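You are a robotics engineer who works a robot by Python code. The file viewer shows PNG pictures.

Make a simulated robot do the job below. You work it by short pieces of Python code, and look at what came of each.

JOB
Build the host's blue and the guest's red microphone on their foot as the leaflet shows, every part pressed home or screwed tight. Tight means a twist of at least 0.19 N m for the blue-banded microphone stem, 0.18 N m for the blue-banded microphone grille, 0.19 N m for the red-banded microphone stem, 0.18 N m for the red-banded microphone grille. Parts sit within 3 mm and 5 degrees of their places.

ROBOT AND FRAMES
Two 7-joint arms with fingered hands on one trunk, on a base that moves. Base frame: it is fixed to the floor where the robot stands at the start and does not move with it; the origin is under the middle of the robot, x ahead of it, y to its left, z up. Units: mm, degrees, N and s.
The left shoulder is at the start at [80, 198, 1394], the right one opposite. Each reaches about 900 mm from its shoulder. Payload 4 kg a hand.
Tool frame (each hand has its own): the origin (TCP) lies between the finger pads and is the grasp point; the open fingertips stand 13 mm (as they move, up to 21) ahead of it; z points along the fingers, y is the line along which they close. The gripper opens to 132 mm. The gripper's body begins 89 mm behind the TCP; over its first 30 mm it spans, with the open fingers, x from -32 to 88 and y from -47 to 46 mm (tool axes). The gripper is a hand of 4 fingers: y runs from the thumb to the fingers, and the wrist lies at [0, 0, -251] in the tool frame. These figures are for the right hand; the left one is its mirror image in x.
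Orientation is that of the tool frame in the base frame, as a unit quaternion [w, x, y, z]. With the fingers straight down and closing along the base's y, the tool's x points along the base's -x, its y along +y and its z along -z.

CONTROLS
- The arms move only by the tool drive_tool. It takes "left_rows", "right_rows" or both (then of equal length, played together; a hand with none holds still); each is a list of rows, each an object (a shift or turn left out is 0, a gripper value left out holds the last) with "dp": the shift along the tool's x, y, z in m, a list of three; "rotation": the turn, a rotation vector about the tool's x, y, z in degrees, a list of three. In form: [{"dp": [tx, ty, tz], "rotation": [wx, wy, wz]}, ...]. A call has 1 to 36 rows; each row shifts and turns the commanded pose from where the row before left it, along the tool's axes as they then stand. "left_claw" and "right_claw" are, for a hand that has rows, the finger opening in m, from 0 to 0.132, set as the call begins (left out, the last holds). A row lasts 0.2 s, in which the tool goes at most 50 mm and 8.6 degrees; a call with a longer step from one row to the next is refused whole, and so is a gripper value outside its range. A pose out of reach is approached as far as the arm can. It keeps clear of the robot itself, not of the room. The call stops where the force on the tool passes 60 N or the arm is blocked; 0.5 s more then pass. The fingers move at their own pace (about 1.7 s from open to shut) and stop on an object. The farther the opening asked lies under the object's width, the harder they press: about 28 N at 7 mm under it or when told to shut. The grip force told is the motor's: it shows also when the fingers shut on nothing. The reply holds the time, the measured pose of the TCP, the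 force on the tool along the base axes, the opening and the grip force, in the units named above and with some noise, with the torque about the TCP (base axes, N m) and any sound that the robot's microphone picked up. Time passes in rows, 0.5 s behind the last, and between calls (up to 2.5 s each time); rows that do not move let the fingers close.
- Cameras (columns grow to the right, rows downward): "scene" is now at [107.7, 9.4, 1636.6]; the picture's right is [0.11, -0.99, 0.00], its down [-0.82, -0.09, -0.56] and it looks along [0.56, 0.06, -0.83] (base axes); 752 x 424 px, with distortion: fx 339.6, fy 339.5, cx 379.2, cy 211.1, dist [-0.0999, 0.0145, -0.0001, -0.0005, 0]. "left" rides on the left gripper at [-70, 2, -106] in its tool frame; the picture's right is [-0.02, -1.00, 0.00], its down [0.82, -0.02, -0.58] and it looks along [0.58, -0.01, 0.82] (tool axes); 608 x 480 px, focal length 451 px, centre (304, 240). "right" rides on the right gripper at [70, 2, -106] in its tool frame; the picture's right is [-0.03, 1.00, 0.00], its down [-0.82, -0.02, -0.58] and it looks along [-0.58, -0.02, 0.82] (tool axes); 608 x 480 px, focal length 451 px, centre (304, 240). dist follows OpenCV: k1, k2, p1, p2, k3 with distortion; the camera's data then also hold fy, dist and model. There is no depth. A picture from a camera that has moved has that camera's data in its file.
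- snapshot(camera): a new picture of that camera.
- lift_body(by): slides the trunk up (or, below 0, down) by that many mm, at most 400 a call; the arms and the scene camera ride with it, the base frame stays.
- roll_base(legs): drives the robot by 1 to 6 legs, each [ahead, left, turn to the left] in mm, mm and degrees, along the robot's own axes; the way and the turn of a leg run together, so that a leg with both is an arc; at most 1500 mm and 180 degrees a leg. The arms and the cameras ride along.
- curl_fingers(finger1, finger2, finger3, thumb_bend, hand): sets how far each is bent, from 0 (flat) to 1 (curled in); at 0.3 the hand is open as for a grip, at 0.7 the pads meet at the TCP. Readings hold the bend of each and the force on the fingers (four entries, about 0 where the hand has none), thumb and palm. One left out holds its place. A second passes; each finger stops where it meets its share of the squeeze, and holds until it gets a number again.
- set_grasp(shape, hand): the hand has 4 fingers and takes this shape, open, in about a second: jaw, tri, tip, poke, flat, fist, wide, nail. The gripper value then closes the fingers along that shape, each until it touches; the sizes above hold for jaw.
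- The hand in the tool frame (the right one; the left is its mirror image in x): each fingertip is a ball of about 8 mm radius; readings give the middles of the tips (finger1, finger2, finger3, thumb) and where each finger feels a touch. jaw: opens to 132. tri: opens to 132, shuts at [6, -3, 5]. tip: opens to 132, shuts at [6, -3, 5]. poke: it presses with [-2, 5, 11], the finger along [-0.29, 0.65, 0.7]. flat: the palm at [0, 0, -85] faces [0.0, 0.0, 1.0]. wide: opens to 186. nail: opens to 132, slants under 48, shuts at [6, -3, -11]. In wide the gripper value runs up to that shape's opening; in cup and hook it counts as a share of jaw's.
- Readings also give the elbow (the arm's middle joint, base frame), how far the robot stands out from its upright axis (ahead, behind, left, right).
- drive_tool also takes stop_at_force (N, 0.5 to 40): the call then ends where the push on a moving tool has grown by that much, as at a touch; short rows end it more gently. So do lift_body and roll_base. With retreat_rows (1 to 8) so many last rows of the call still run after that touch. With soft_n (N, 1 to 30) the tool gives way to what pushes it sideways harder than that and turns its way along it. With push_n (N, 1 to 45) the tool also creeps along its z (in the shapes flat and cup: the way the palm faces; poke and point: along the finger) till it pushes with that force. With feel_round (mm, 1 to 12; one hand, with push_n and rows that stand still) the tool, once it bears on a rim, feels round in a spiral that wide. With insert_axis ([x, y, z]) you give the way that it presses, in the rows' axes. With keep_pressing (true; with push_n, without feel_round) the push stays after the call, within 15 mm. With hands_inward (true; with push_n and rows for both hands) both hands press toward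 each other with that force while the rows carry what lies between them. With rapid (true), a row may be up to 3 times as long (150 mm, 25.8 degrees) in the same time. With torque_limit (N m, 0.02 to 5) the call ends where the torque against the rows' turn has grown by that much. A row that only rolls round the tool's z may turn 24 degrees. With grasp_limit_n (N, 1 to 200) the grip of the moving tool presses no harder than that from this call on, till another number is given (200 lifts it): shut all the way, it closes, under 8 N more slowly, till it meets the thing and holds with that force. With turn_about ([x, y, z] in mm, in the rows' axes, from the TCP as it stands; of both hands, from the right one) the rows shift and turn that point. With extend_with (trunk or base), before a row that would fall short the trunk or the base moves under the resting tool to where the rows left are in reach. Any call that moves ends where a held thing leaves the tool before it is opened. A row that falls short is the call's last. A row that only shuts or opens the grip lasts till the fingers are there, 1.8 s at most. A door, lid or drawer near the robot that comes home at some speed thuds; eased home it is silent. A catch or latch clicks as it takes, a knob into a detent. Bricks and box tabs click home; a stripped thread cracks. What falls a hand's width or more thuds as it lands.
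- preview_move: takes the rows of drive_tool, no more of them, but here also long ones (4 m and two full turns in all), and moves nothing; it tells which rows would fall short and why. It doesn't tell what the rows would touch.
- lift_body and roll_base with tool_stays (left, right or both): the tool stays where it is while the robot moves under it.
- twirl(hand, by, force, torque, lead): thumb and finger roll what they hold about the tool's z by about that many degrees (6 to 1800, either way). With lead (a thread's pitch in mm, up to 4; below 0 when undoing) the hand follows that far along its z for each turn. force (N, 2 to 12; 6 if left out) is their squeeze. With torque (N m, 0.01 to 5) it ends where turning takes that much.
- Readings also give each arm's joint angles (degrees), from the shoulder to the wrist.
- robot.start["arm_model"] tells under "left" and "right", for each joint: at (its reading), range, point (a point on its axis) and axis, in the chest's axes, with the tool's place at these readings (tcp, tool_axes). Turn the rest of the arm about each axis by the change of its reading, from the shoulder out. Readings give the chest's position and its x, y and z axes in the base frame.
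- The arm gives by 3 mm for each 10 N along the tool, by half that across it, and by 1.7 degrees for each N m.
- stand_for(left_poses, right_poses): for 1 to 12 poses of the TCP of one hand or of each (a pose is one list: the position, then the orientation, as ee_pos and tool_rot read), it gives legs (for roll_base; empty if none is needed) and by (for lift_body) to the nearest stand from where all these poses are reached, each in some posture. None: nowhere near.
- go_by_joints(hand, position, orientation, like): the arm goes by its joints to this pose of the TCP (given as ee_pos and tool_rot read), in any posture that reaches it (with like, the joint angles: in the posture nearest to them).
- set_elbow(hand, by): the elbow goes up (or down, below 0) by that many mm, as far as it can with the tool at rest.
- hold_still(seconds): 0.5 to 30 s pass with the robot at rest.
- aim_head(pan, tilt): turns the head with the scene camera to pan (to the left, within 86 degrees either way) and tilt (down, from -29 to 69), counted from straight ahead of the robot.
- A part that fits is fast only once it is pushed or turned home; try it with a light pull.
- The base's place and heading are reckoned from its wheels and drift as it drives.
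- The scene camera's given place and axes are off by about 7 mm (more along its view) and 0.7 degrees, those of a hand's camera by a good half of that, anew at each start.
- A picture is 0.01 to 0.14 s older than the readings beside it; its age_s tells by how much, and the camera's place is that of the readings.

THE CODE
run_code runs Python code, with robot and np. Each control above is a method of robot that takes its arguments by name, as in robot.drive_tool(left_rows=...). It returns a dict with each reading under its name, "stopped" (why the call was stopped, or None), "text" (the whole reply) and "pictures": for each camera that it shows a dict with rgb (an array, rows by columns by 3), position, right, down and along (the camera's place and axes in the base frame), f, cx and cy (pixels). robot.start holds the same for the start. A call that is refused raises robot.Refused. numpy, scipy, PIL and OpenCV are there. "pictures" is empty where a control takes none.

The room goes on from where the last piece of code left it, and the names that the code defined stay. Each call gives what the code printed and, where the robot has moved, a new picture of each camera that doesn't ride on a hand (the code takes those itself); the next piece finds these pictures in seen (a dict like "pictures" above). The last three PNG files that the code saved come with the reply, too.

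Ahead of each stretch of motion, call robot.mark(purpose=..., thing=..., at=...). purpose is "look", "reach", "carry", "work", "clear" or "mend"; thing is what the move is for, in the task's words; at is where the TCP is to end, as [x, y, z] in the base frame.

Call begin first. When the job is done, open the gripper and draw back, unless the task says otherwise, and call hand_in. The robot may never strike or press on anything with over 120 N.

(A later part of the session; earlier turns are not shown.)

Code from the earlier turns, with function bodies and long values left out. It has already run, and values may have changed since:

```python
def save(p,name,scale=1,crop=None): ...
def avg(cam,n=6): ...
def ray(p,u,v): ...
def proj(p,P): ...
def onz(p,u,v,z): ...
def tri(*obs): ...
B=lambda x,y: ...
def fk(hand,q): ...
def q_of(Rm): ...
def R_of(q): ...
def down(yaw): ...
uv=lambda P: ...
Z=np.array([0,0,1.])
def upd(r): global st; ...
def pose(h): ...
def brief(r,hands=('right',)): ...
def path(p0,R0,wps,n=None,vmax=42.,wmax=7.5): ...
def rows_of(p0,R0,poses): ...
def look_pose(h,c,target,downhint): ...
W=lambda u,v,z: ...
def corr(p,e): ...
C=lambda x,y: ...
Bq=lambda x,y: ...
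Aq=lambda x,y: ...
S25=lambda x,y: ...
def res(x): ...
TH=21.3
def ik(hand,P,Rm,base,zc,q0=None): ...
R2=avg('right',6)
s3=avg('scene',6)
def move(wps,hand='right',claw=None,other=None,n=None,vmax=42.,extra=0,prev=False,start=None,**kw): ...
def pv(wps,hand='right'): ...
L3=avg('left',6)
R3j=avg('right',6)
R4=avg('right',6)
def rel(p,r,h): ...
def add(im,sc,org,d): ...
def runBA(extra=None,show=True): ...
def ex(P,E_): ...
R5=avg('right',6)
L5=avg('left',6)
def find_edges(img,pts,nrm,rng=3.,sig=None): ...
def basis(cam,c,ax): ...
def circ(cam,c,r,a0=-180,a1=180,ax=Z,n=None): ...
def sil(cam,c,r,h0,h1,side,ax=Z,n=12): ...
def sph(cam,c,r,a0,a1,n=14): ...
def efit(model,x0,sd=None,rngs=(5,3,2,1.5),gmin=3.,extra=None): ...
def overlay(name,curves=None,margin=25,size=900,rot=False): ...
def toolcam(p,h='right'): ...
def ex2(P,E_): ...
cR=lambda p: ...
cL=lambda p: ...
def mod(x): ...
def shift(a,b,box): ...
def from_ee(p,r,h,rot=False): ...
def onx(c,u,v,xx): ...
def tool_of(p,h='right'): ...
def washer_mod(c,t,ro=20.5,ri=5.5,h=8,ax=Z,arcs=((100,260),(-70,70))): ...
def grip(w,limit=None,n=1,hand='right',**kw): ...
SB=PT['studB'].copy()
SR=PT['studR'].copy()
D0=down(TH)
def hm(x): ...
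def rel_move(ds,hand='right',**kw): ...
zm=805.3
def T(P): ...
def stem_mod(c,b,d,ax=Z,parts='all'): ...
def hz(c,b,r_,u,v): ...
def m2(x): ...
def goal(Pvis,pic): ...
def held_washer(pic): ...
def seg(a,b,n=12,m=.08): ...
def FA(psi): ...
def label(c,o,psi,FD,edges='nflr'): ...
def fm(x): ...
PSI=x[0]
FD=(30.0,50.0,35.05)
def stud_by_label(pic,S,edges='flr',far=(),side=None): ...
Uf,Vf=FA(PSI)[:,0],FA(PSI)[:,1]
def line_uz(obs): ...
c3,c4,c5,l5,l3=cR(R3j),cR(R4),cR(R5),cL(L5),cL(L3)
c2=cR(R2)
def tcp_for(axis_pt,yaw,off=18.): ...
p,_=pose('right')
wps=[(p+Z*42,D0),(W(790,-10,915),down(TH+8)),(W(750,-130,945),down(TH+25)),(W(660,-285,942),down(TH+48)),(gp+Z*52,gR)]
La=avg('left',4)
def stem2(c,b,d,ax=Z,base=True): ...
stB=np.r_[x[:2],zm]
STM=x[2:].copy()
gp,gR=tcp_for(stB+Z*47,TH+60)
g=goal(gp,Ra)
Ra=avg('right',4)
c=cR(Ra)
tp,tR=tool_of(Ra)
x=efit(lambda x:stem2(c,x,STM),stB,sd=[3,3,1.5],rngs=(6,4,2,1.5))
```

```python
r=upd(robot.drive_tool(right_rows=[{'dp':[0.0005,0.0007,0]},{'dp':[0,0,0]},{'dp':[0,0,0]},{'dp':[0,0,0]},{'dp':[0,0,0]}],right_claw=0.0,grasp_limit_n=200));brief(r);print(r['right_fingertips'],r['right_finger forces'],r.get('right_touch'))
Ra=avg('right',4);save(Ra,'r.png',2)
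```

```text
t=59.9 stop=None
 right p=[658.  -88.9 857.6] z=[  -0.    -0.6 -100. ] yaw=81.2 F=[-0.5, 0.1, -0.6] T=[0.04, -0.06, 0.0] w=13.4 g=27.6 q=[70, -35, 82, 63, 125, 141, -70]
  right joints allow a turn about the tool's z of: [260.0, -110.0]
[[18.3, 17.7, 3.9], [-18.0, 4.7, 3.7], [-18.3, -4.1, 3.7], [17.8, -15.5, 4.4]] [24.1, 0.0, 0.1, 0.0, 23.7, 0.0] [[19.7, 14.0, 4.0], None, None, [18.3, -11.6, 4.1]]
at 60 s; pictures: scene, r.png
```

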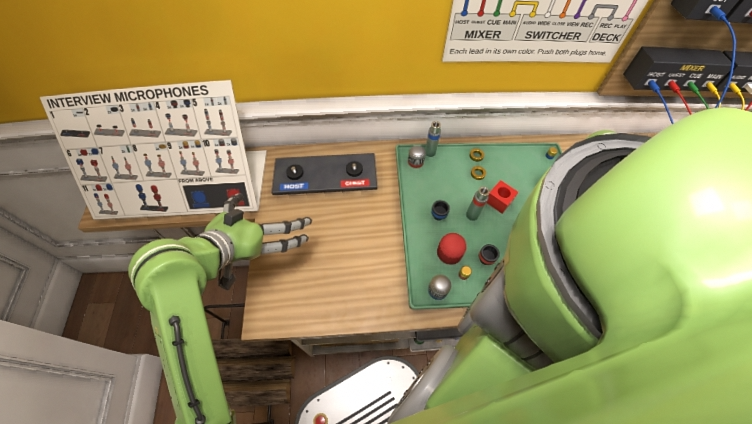

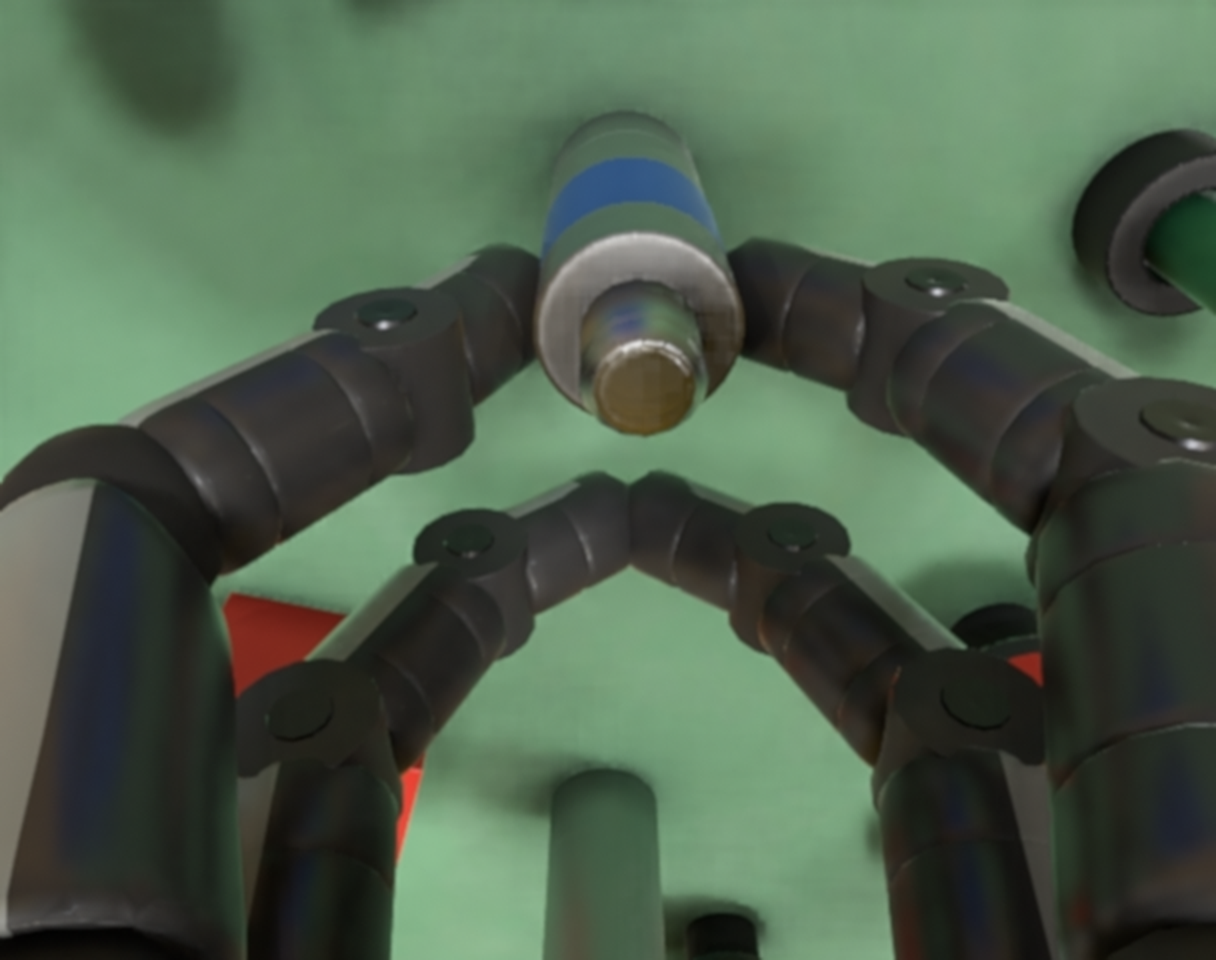

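```python
SB=W(816.5,230.2,836.5);SR=W(815.3,80.2,836.5)
def hold_pose(bottom,psi,h):
    """held part's bottom at this point, pinch h above it"""
    return tcp_for(np.array(bottom)+Z*h,TH+psi)
robot.mark(purpose='carry',thing='blue-banded stem onto the HOST stud',at=hold_pose(SB,100,47)[0].tolist())
p,Rm=pose('right')
wps=[(p+Z*30,Rm),hold_pose(W(590,-330,880),62,47),hold_pose(W(680,-285,895),68,47),hold_pose(W(765,-140,895),78,47),hold_pose(W(805,100,885),92,47),hold_pose(SB+Z*22,100,47),hold_pose(SB+Z*9,100,47)]
r=move(wps,extra=2,vmax=40)
Ra=avg('right',4);La=avg('left',4);save(Ra,'r.png',2);save(La,'l.png',5,(280,50,520,260));print(r['right_fingertips'],r['right_mean force'])
```

```text
t=65.4 stop=None
 right p=[667.6 527.3 902.4] z=[   0.3    0.5 -100. ] yaw=121.3 F=[0.1, 0.6, -1.4] T=[0.03, 0.01, -0.02] w=13.3 g=28.3 q=[-9, 36, 36, 32, 133, 130, -23]
  right joints allow a turn about the tool's z of: [200.0, -150.0]
[[18.3, 17.7, 3.9], [-18.0, 4.7, 3.7], [-18.3, -4.1, 3.7], [17.8, -15.5, 4.4]] [0.21, -0.08, -0.86]
at 65 s; pictures: scene, r.png, l.png
```

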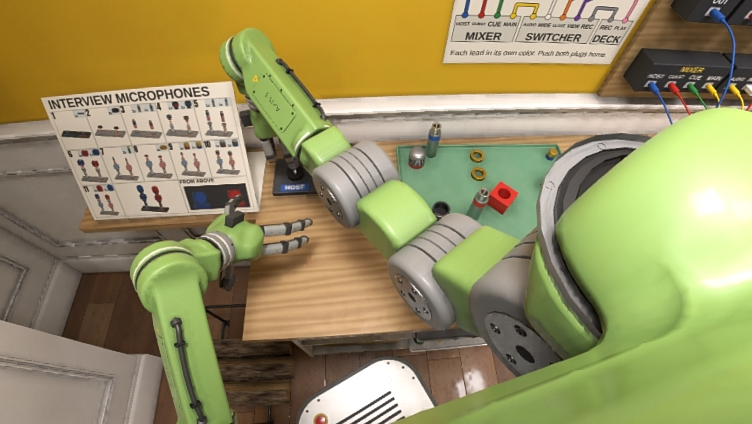

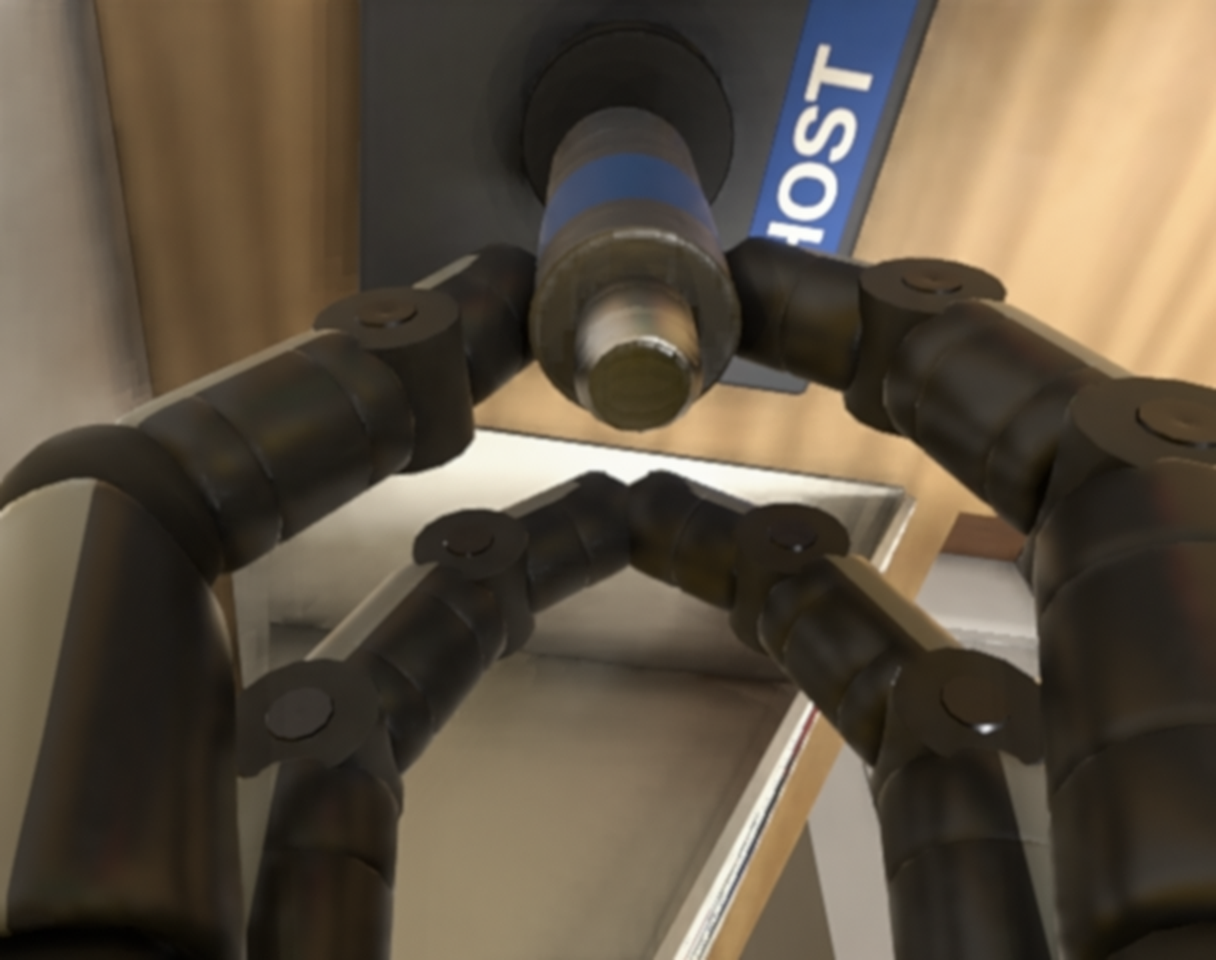

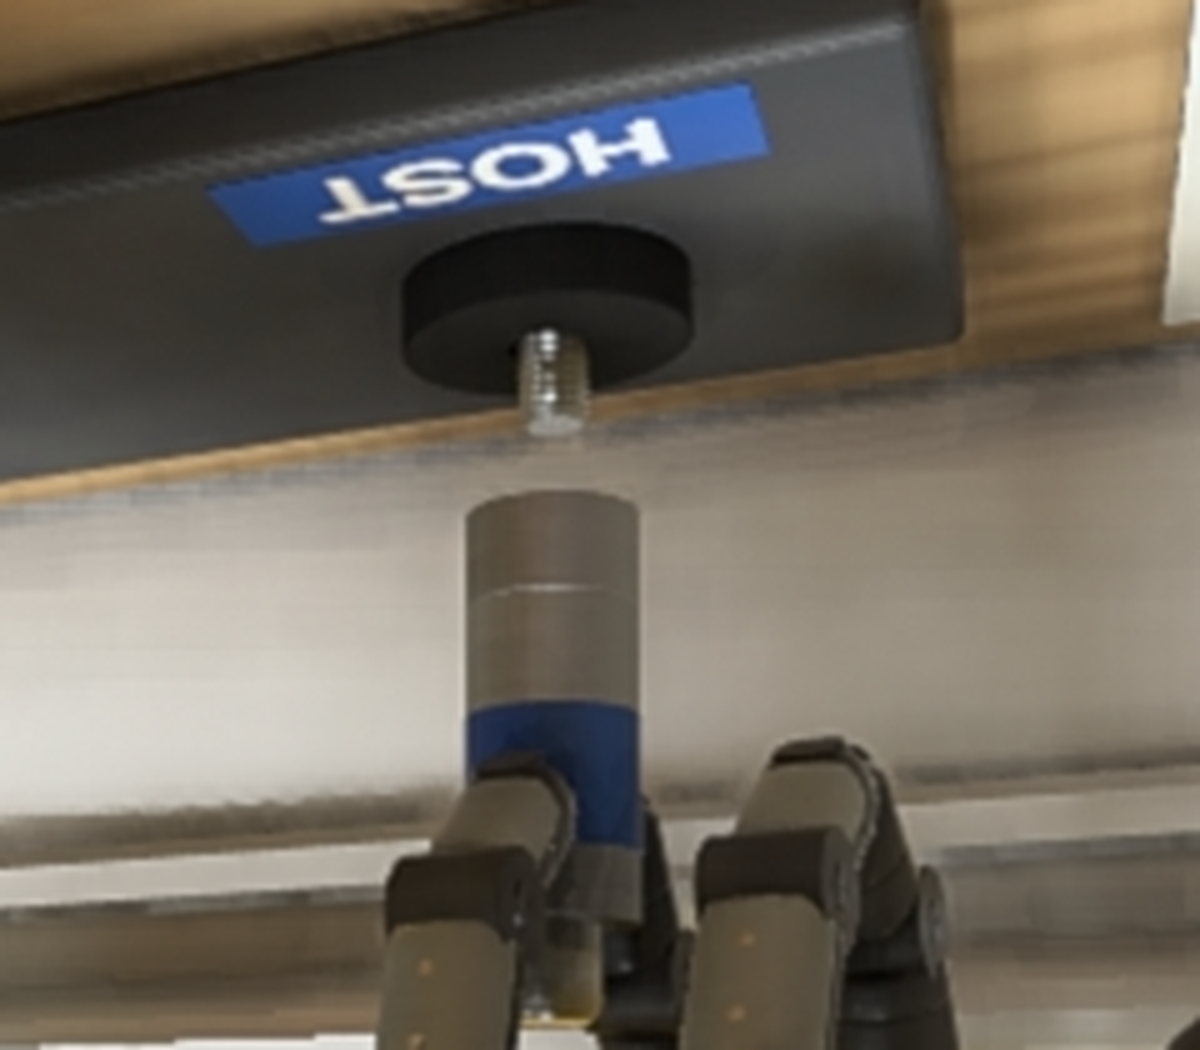

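```python
Rf=FA(PSI);Uf,Vf=Rf[:,0],Rf[:,1]
OB_=np.r_[SB[:2],814.5];OR_=OB_-Vf*150
def shifted(c,t): 
    q=dict(c);q['position']=c['position']+t;return q
def axis_of(t): 
    a=Z+np.radians(t[0])*Uf+np.radians(t[1])*Vf;return a/np.linalg.norm(a)
def joint(pR,pL,fixR,fixL,heldR,heldL,b0,S,name='a.png',rngs=(7,5,3,2,1.5),tilt_sd=2,sdR=2.,sdL=2.,gmin=2.):
    c1,c2=cR(pR),cL(pL)
    def m(x):
        a,b=shifted(c1,x[:3]),shifted(c2,x[3:6]);ax=axis_of(x[9:11])
        return fixR(a)+fixL(b)+heldR(a,x[6:9],ax)+heldL(b,x[6:9],ax)
    x=efit(m,np.r_[np.zeros(6),b0,0,0],sd=[sdR]*3+[sdL]*3+[4,4,4,tilt_sd,tilt_sd],rngs=rngs,gmin=gmin)
    d=x[6:9]-S;print('camR',x[:3],'camL',x[3:6],'| held rel. to axis (u,v,z):',Rf.T@d,'tilt',x[9:11],efit.q);overlay(name,size=800)
    tp,tR=tool_of(pR);print('in tool',tR.T@(x[6:9]-tp-x[:3]))
    joint.x=x;return d,axis_of(x[9:11])
def fixL0(c,O,stud=True):
    o=label(c,OB_,PSI,FD,'nflr')+label(c,OR_,PSI,FD,'nflr')
    if stud: o+=[(c,sil(c,O,5.0,11,19,s,n=8)) for s in(1,-1)]
    return o
def fixR0(c,O):
    P=lambda a,b,z=.1:O+Rf@[a,b,z]
    return [(c,seg(P(-30,-22),P(-30,18))),(c,seg(P(-50,-22),P(-50,18))),(c,seg(P(53.9,-20,-.5),P(53.9,25,-.5))),(c,circ(c,O+Z*9.6,20.9,60,110)),(c,circ(c,O+Z*9.6,20.9,-110,-60)),(c,circ(c,O+Z*9.6,20.9,-40,40))]
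def stemR_(c,b,ax): return [(c,circ(c,b,12.5,-50,50,ax=ax)),(c,circ(c,b+ax*STM[2],12.5,-60,60,ax=ax)),(c,circ(c,b+ax*STM[3],12.5,-60,60,ax=ax)),(c,circ(c,b+ax*(STM[1]+.3),12.2,-50,50,ax=ax)),(c,circ(c,b+ax*STM[1],12.5,115,140,ax=ax)),(c,circ(c,b+ax*STM[1],12.5,-140,-115,ax=ax))]+[(c,sil(c,b,12.5,8,44,s,ax=ax)) for s in(1,-1)]
def stemL_(c,b,ax): return [(c,circ(c,b,12.5,-60,60,ax=ax)),(c,circ(c,b+ax*STM[2],12.5,-60,60,ax=ax))]+[(c,sil(c,b,12.5,2,36,s,ax=ax,n=16)) for s in(1,-1)]
tp,tR=tool_of(Ra)
d,ax=joint(Ra,La,lambda c:fixR0(c,OB_),lambda c:fixL0(c,OB_),stemR_,stemL_,tp+tR@[18.3,.5,52],OB_)
```

```text
camR [ 0.14 -0.3  -1.17] camL [-2.83  0.05  0.02] | held rel. to axis (u,v,z): [ 1.29 -1.19 35.06] tilt [-0.83 -1.54] n=300/319 med=0.18 in=0.85
in tool [18.32  0.45 52.13]
at 65 s; pictures: a.png
```

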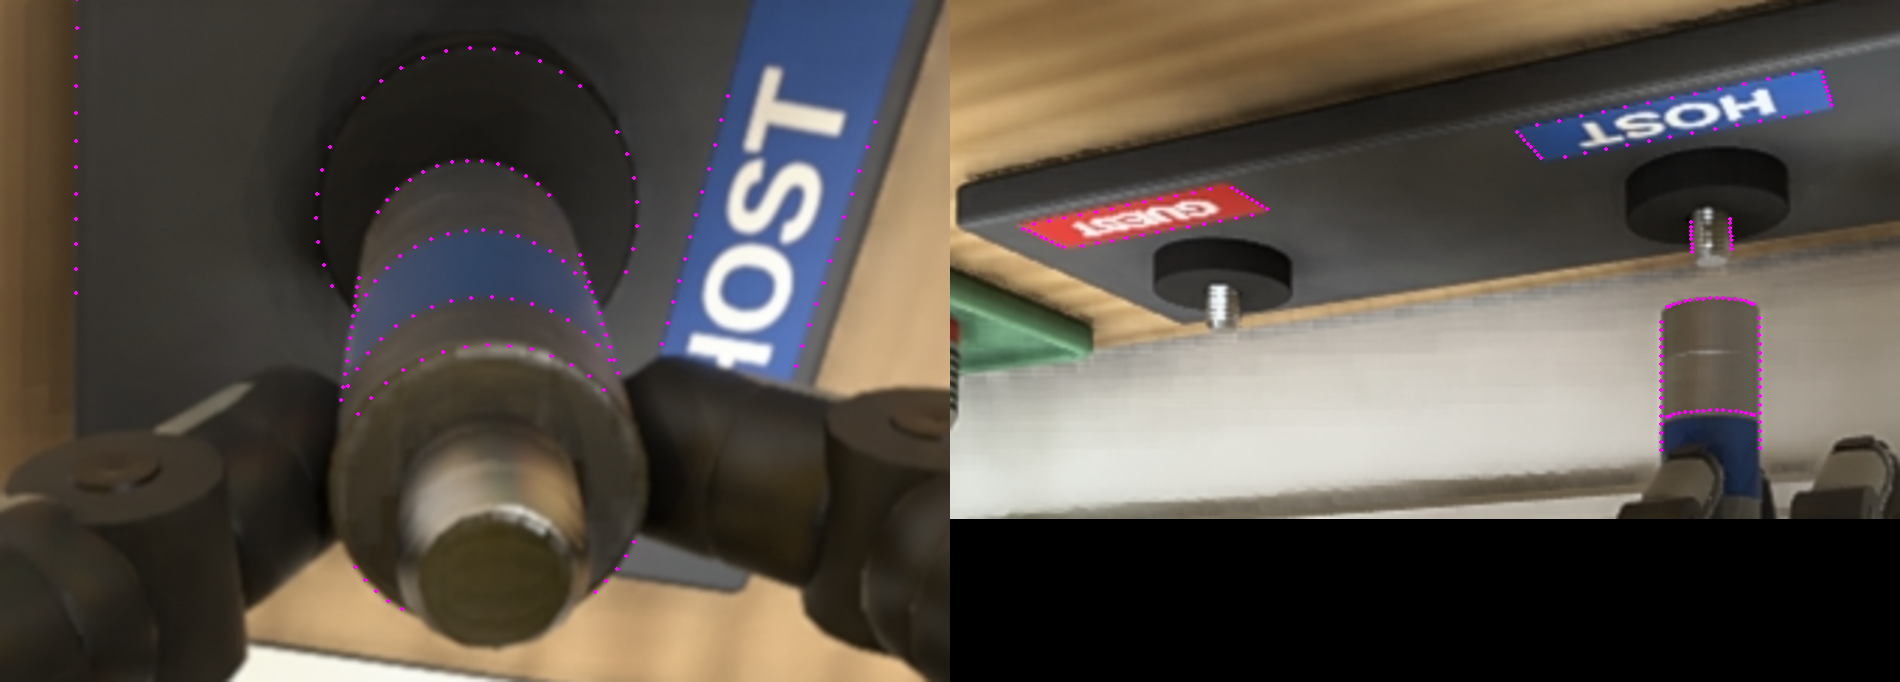

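```python
dd=-d*[1,1,0]
r=rel_move([dd-Z*3,-Z*4,-Z*4,-Z*3,-Z*3,-Z*3,-Z*3,-Z*2],stop_at_force=5)
Ra=avg('right',4);La=avg('left',4);save(La,'l.png',5,(280,50,520,260))
tp,tR=tool_of(Ra)
d,ax=joint(Ra,La,lambda c:fixR0(c,OB_),lambda c:fixL0(c,OB_,False),stemR_,stemL_,tp+tR@[18.3,.5,52],OB_)
```

```text
t=67.4 stop=stopped in row 7 (right hand): the force on the tool changed by as much as was asked; the commanded pose now lies on the row's line, as far along as the tool got
 right p=[665.  529.4 884.2] z=[   0.3    0.5 -100. ] yaw=121.4 F=[0.0, 2.3, -1.3] T=[0.02, 0.03, 0.06] w=13.0 g=27.9 q=[-9, 36, 33, 33, 135, 127, -21]
  right joints allow a turn about the tool's z of: [200.0, -160.0] | stopped in row 7 (right hand): the force on the tool changed by as much as was asked; the commanded pose now lies on the row's line, as far along as the tool got
camR [ 0.52 -0.13 -0.4 ] camL [-2.63  0.06 -0.04] | held rel. to axis (u,v,z): [-0.15 -0.06 17.52] tilt [-0.29 -0.12] n=286/303 med=0.19 in=0.80
in tool [19.52  0.67 51.17]
at 67 s; pictures: scene, l.png, a.png
```

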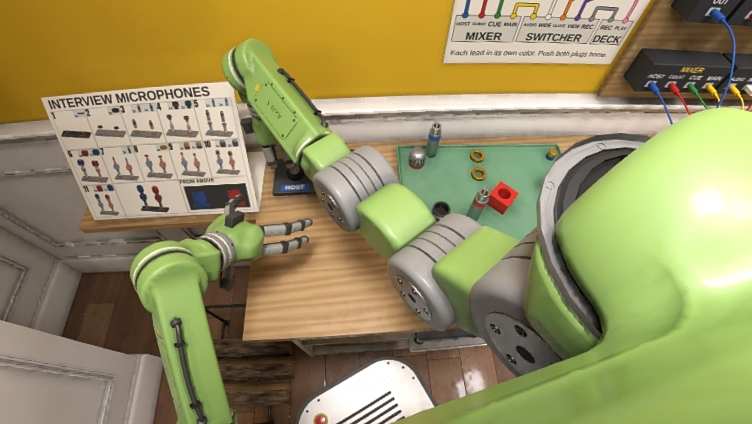

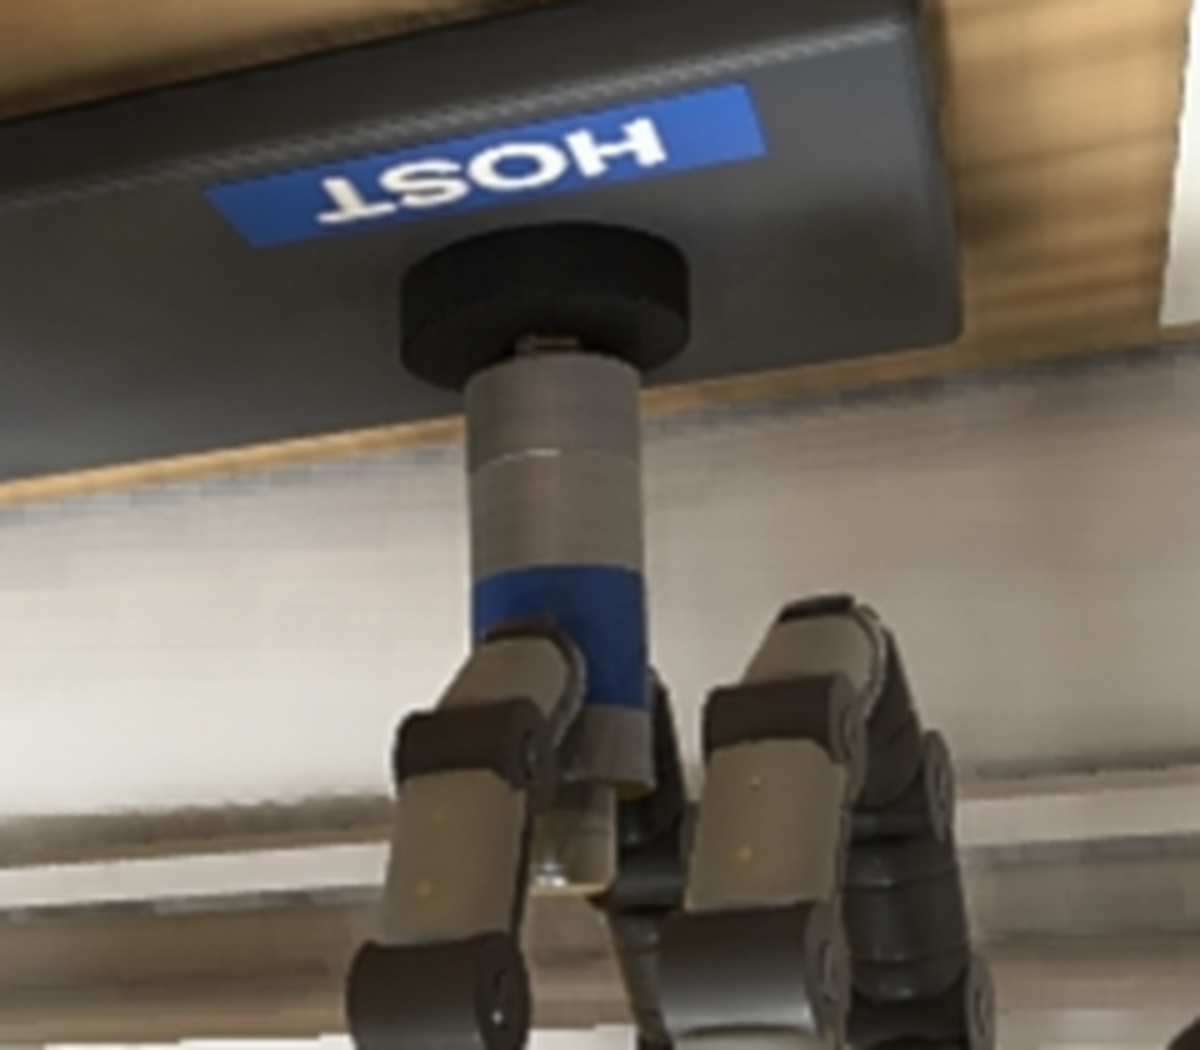

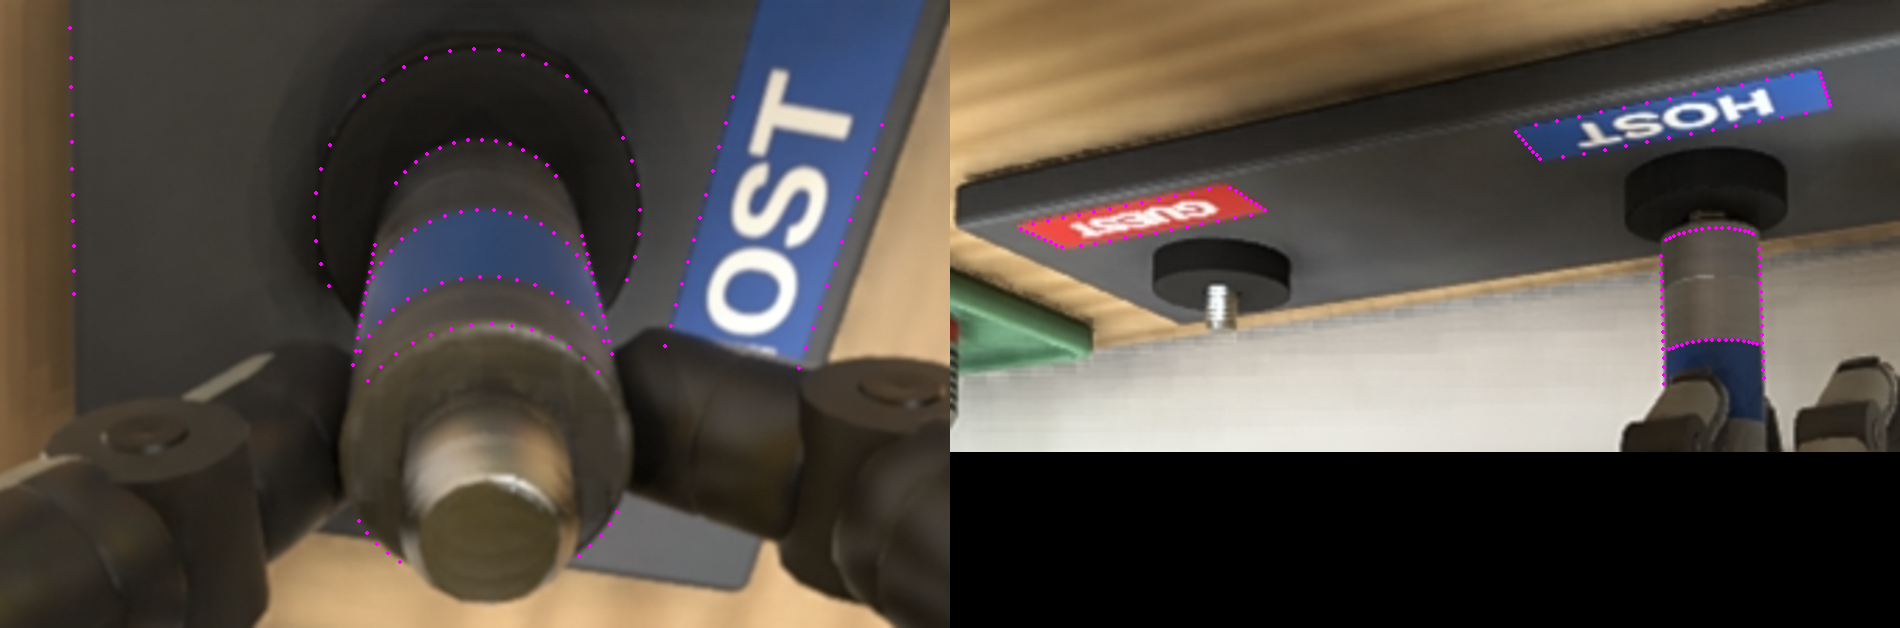

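```python
def axial(r,about):
    Rm=R_of(r['right_tool_rot']);F=np.array(r.get('right_mean force',r['right_ft_force']));rr=Rm@np.array(about,float)
    return np.array(r['right_wrist_torque'])[2]-np.cross(rr/1000,F)[2]
def turn(deg,about,step=14,still=0,**kw):
    n=int(np.ceil(abs(deg)/step));rows=[{'dp':[0,0,0],'rotation':[0,0,deg/n]} for i in range(n)]+[{'dp':[0,0,0]}]*still
    if 'claw' in kw: kw['right_claw']=kw.pop('claw')/1000
    if np.any(about): kw['turn_about']=[float(a) for a in about]
    r=upd(robot.drive_tool(right_rows=rows,**kw));brief(r);print('  axial torque %.3f'%axial(r,about),'axis at',np.array(r['right_ee_pos'])+R_of(r['right_tool_rot'])@np.array(about),r['right_finger forces']);return r
robot.mark(purpose='work',thing='screw in the blue-banded stem')
AB=[19.2,0.6,0]
try: r=turn(140,AB,push_n=4,torque_limit=0.25)
except robot.Refused as e: print(e)
Ra=avg('right',4);La=avg('left',4);save(La,'l.png',5,(280,50,520,260));save(Ra,'r.png',2)
```

```text
row 1 steps farther than a row can; nothing moved
at 67 s; pictures: scene, l.png, r.png
```

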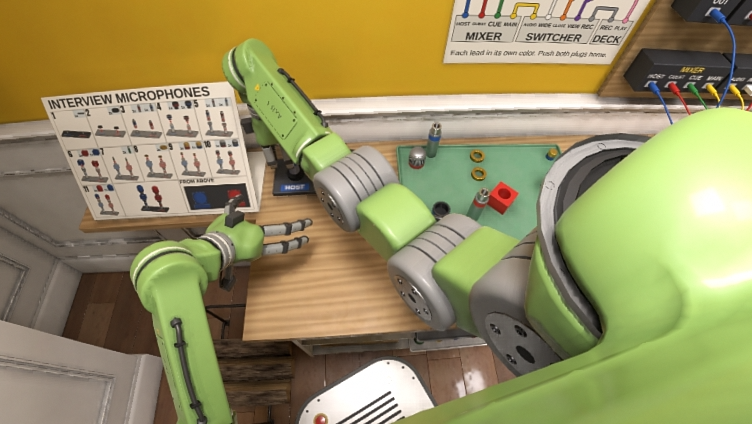

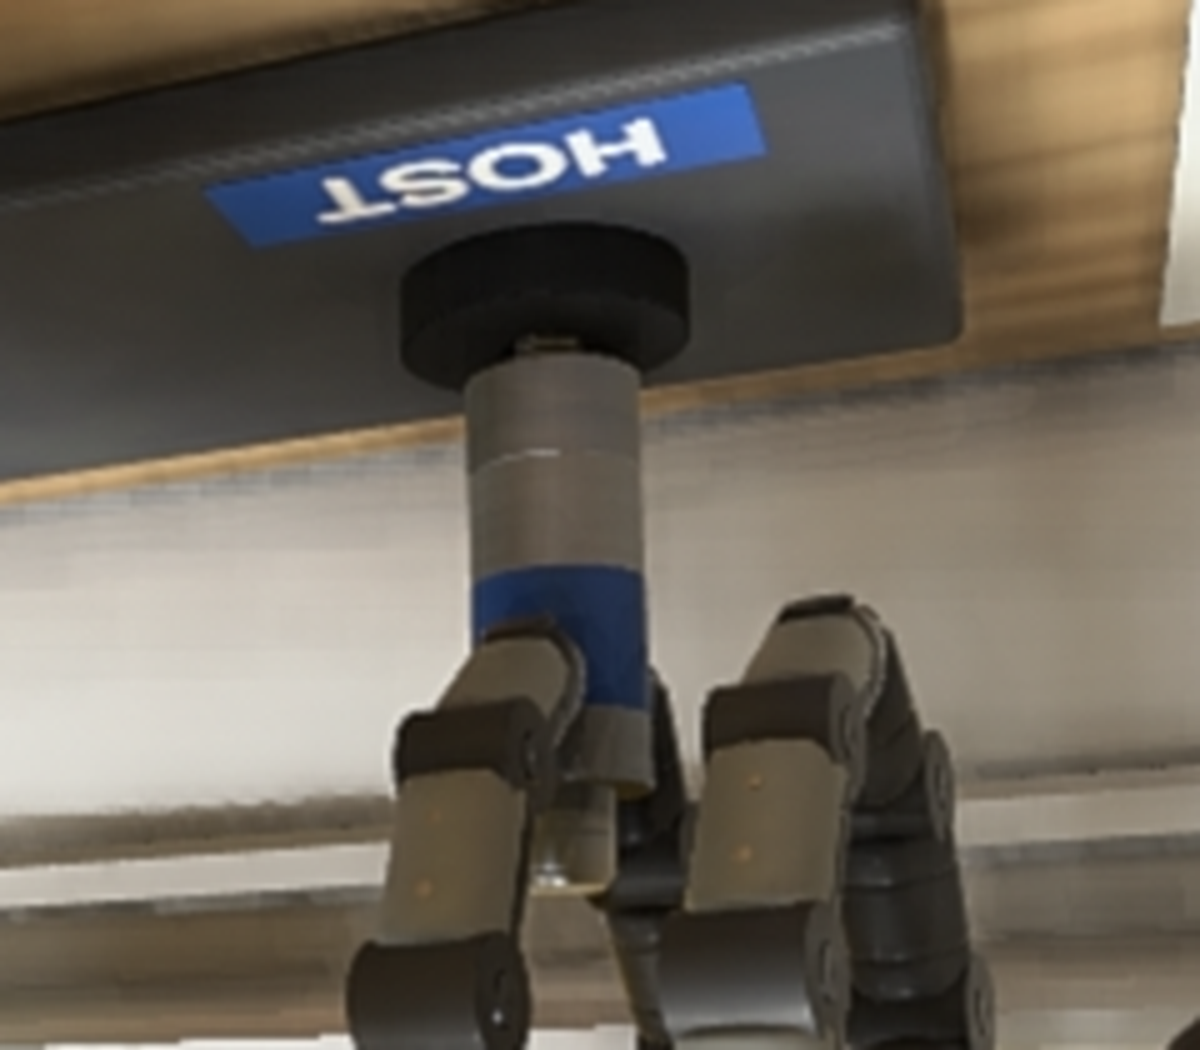

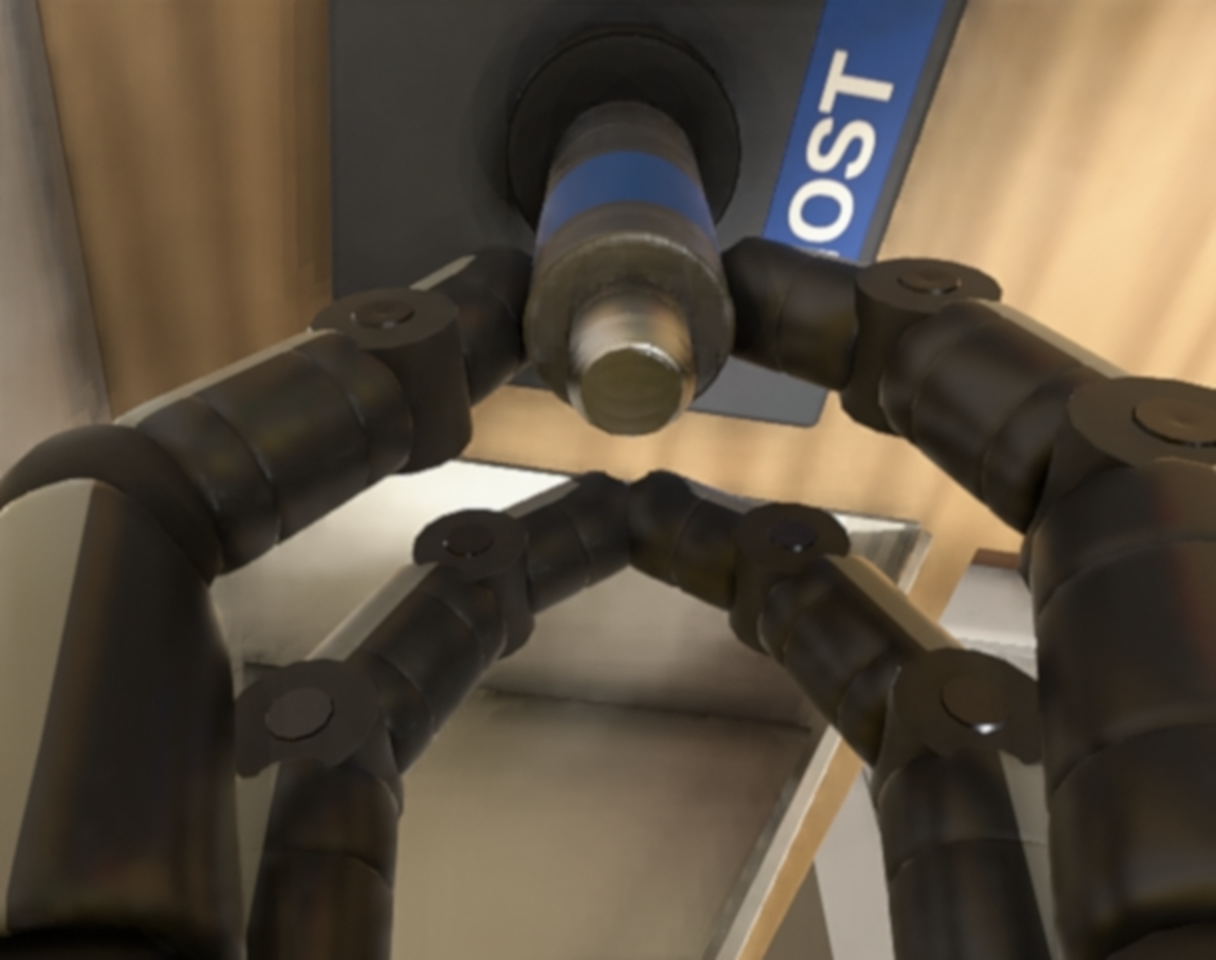

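```python
r=turn(140,AB,step=8.4,push_n=4,torque_limit=0.25)
Ra=avg('right',4);La=avg('left',4);save(La,'l.png',5,(280,50,520,260));save(Ra,'r.png',2)
def stemL_low(c,b,ax): return [(c,circ(c,b,12.5,-60,60,ax=ax)),(c,circ(c,b+ax*STM[2],12.5,-60,60,ax=ax))]+[(c,sil(c,b,12.5,2,30,s,ax=ax,n=12)) for s in(1,-1)]
def height_L(pic,O,model,h0,name=None,rngs=(5,3,2,1.5)):
    c0=cL(pic)
    def m(x):
        c=shifted(c0,x[:3]);return fixL0(c,O,False)+model(c,O+Z*x[3]+Vf*x[4],axis_of([0,x[5]]))
    x=efit(m,[-2.5,0,0,h0,0,0],sd=[2,2,2,4,1,1],rngs=rngs,gmin=2);print('height %.2f side %.2f tilt %.2f'%tuple(x[3:]),'cam',x[:3],efit.q)
    if name: overlay(name)
    return x[3]
h=height_L(La,OB_,stemL_low,16.5)
```

```text
t=71.3 stop=None
 right p=[695.4 503.5 882.1] z=[   0.2    1.2 -100. ] yaw=-18.6 F=[3.6, -0.5, 4.3] T=[0.0, 0.06, 0.0] w=13.1 g=28.2 q=[-5, 40, 16, 51, 130, 135, 110]
  right joints allow a turn about the tool's z of: [60.0, -290.0]
  axial torque 0.015 axis at [677.4  510.21 882.14] [27.0, 0.1, 0.0, 0.1, 26.9, 0.0]
height 16.85 side 0.02 tilt -0.24 cam [-2.78  0.01  0.07] n=121/138 med=0.16 in=0.88
at 71 s; pictures: scene, l.png, r.png
```

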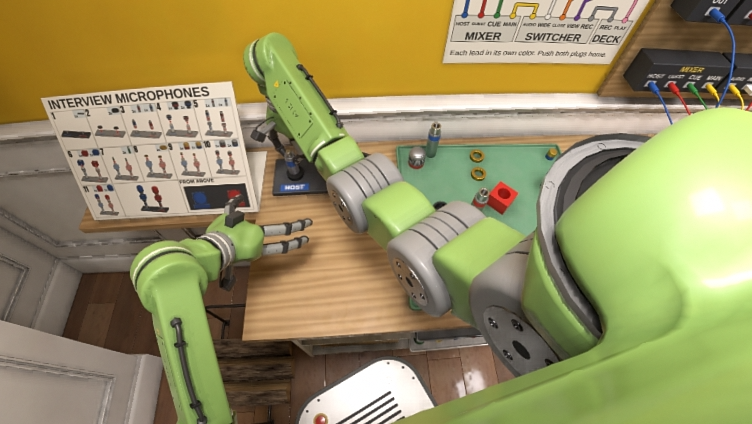

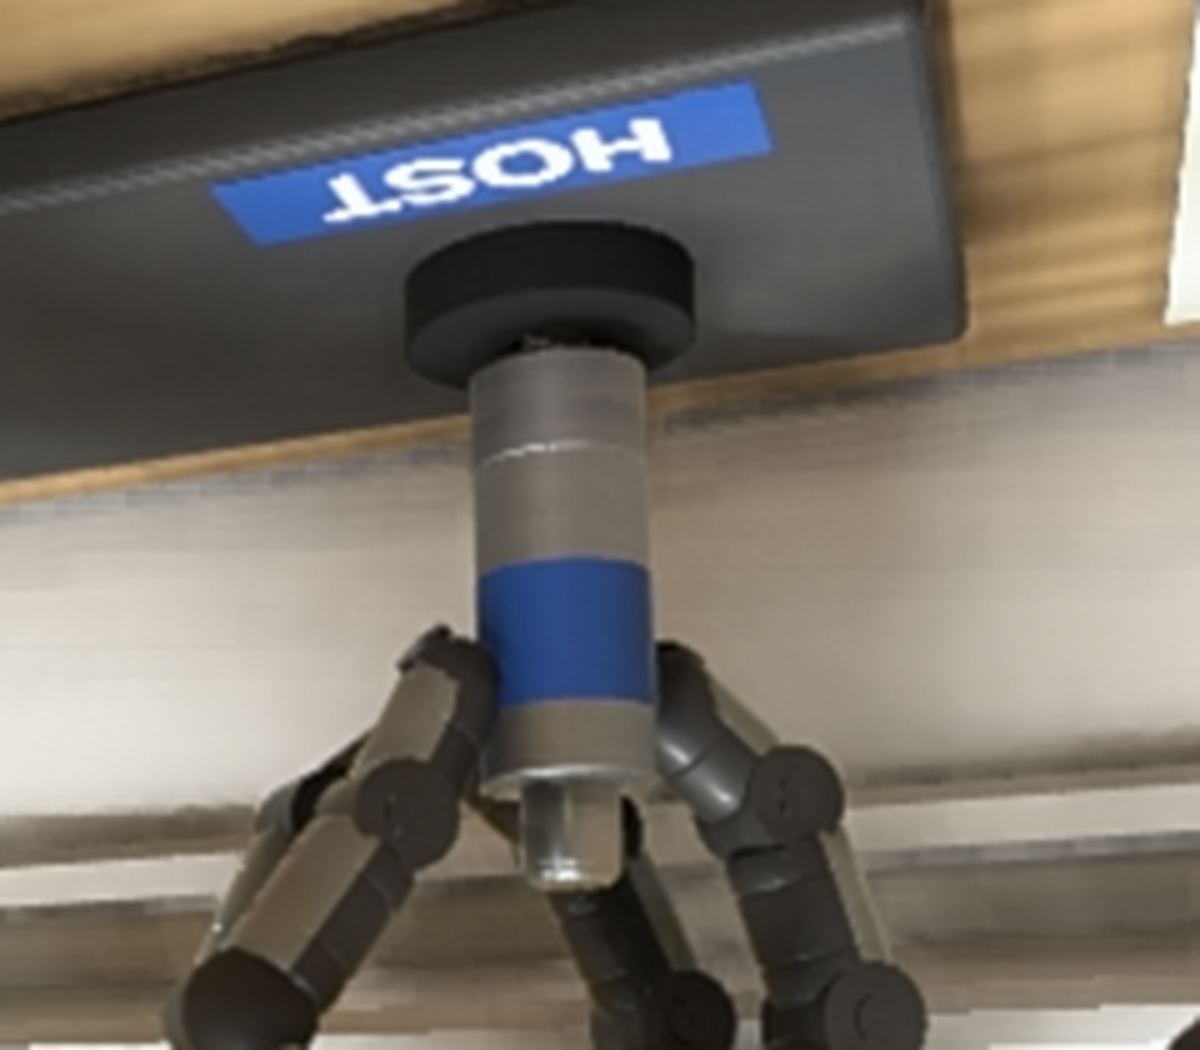

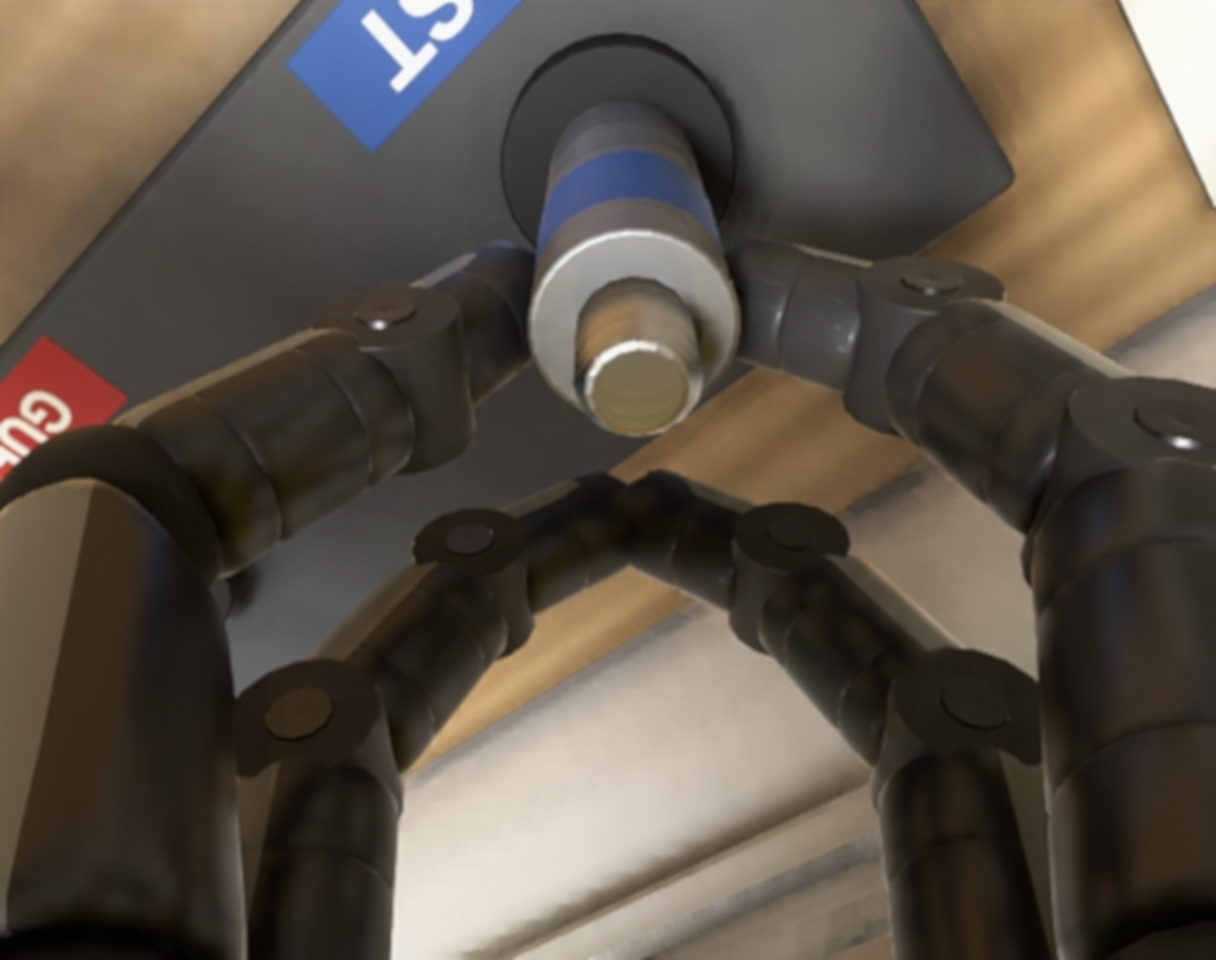

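```python
def swing_back(deg,about,opening,level=True):
    n=int(np.ceil(deg/18))+1;w=np.ones(n);w[0]=w[-1]=.5;w=w/w.sum()*deg
    rows=[{'dp':[0,0,0]}]*3+[{'dp':[0,0,0],'rotation':[0,0,-float(a)]} for a in w]+[{'dp':[0,0,0]}]
    kw={'turn_about':[float(a) for a in about]} if np.any(about) else {}
    r=upd(robot.drive_tool(right_rows=rows,right_claw=opening/1000,rapid=True,**kw));brief(r);return r
def stem_in_tool(pic,h0,O,name=None):
    c=cR(pic);tp,tR=tool_of(pic)
    x=efit(lambda x:stem2(c,x,STM,base=False),O+Z*h0,sd=[3,3,1.5],rngs=(8,5,3,2,1.5),gmin=2);q=tR.T@(x-tp);print('stem in tool',q,efit.q)
    if name: overlay(name,size=600,margin=60)
    return q
r=swing_back(280,AB,37)
Ra=avg('right',3);q=stem_in_tool(Ra,h,OB_,'a.png');La=avg('left',3);h=height_L(La,OB_,stemL_low,h);save(La,'l.png',2)
```

```text
t=77.6 stop=None
 right p=[672.  491.7 880.3] z=[  -0.2    0.6 -100. ] yaw=-98.6 F=[0.5, 0.0, 0.8] T=[-0.02, 0.0, 0.01] w=39.1 g=0.1 q=[-6, 25, 56, 17, 139, 120, -160]
  right joints allow a turn about the tool's z of: [350.0, -10.0]
stem in tool [22.63  1.5  46.49] n=40/66 med=0.76 in=0.45
height 15.16 side 0.26 tilt -0.75 cam [-2.56  0.06 -0.04] n=124/138 med=0.17 in=0.85
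at 78 s; pictures: scene, a.png, l.png
```

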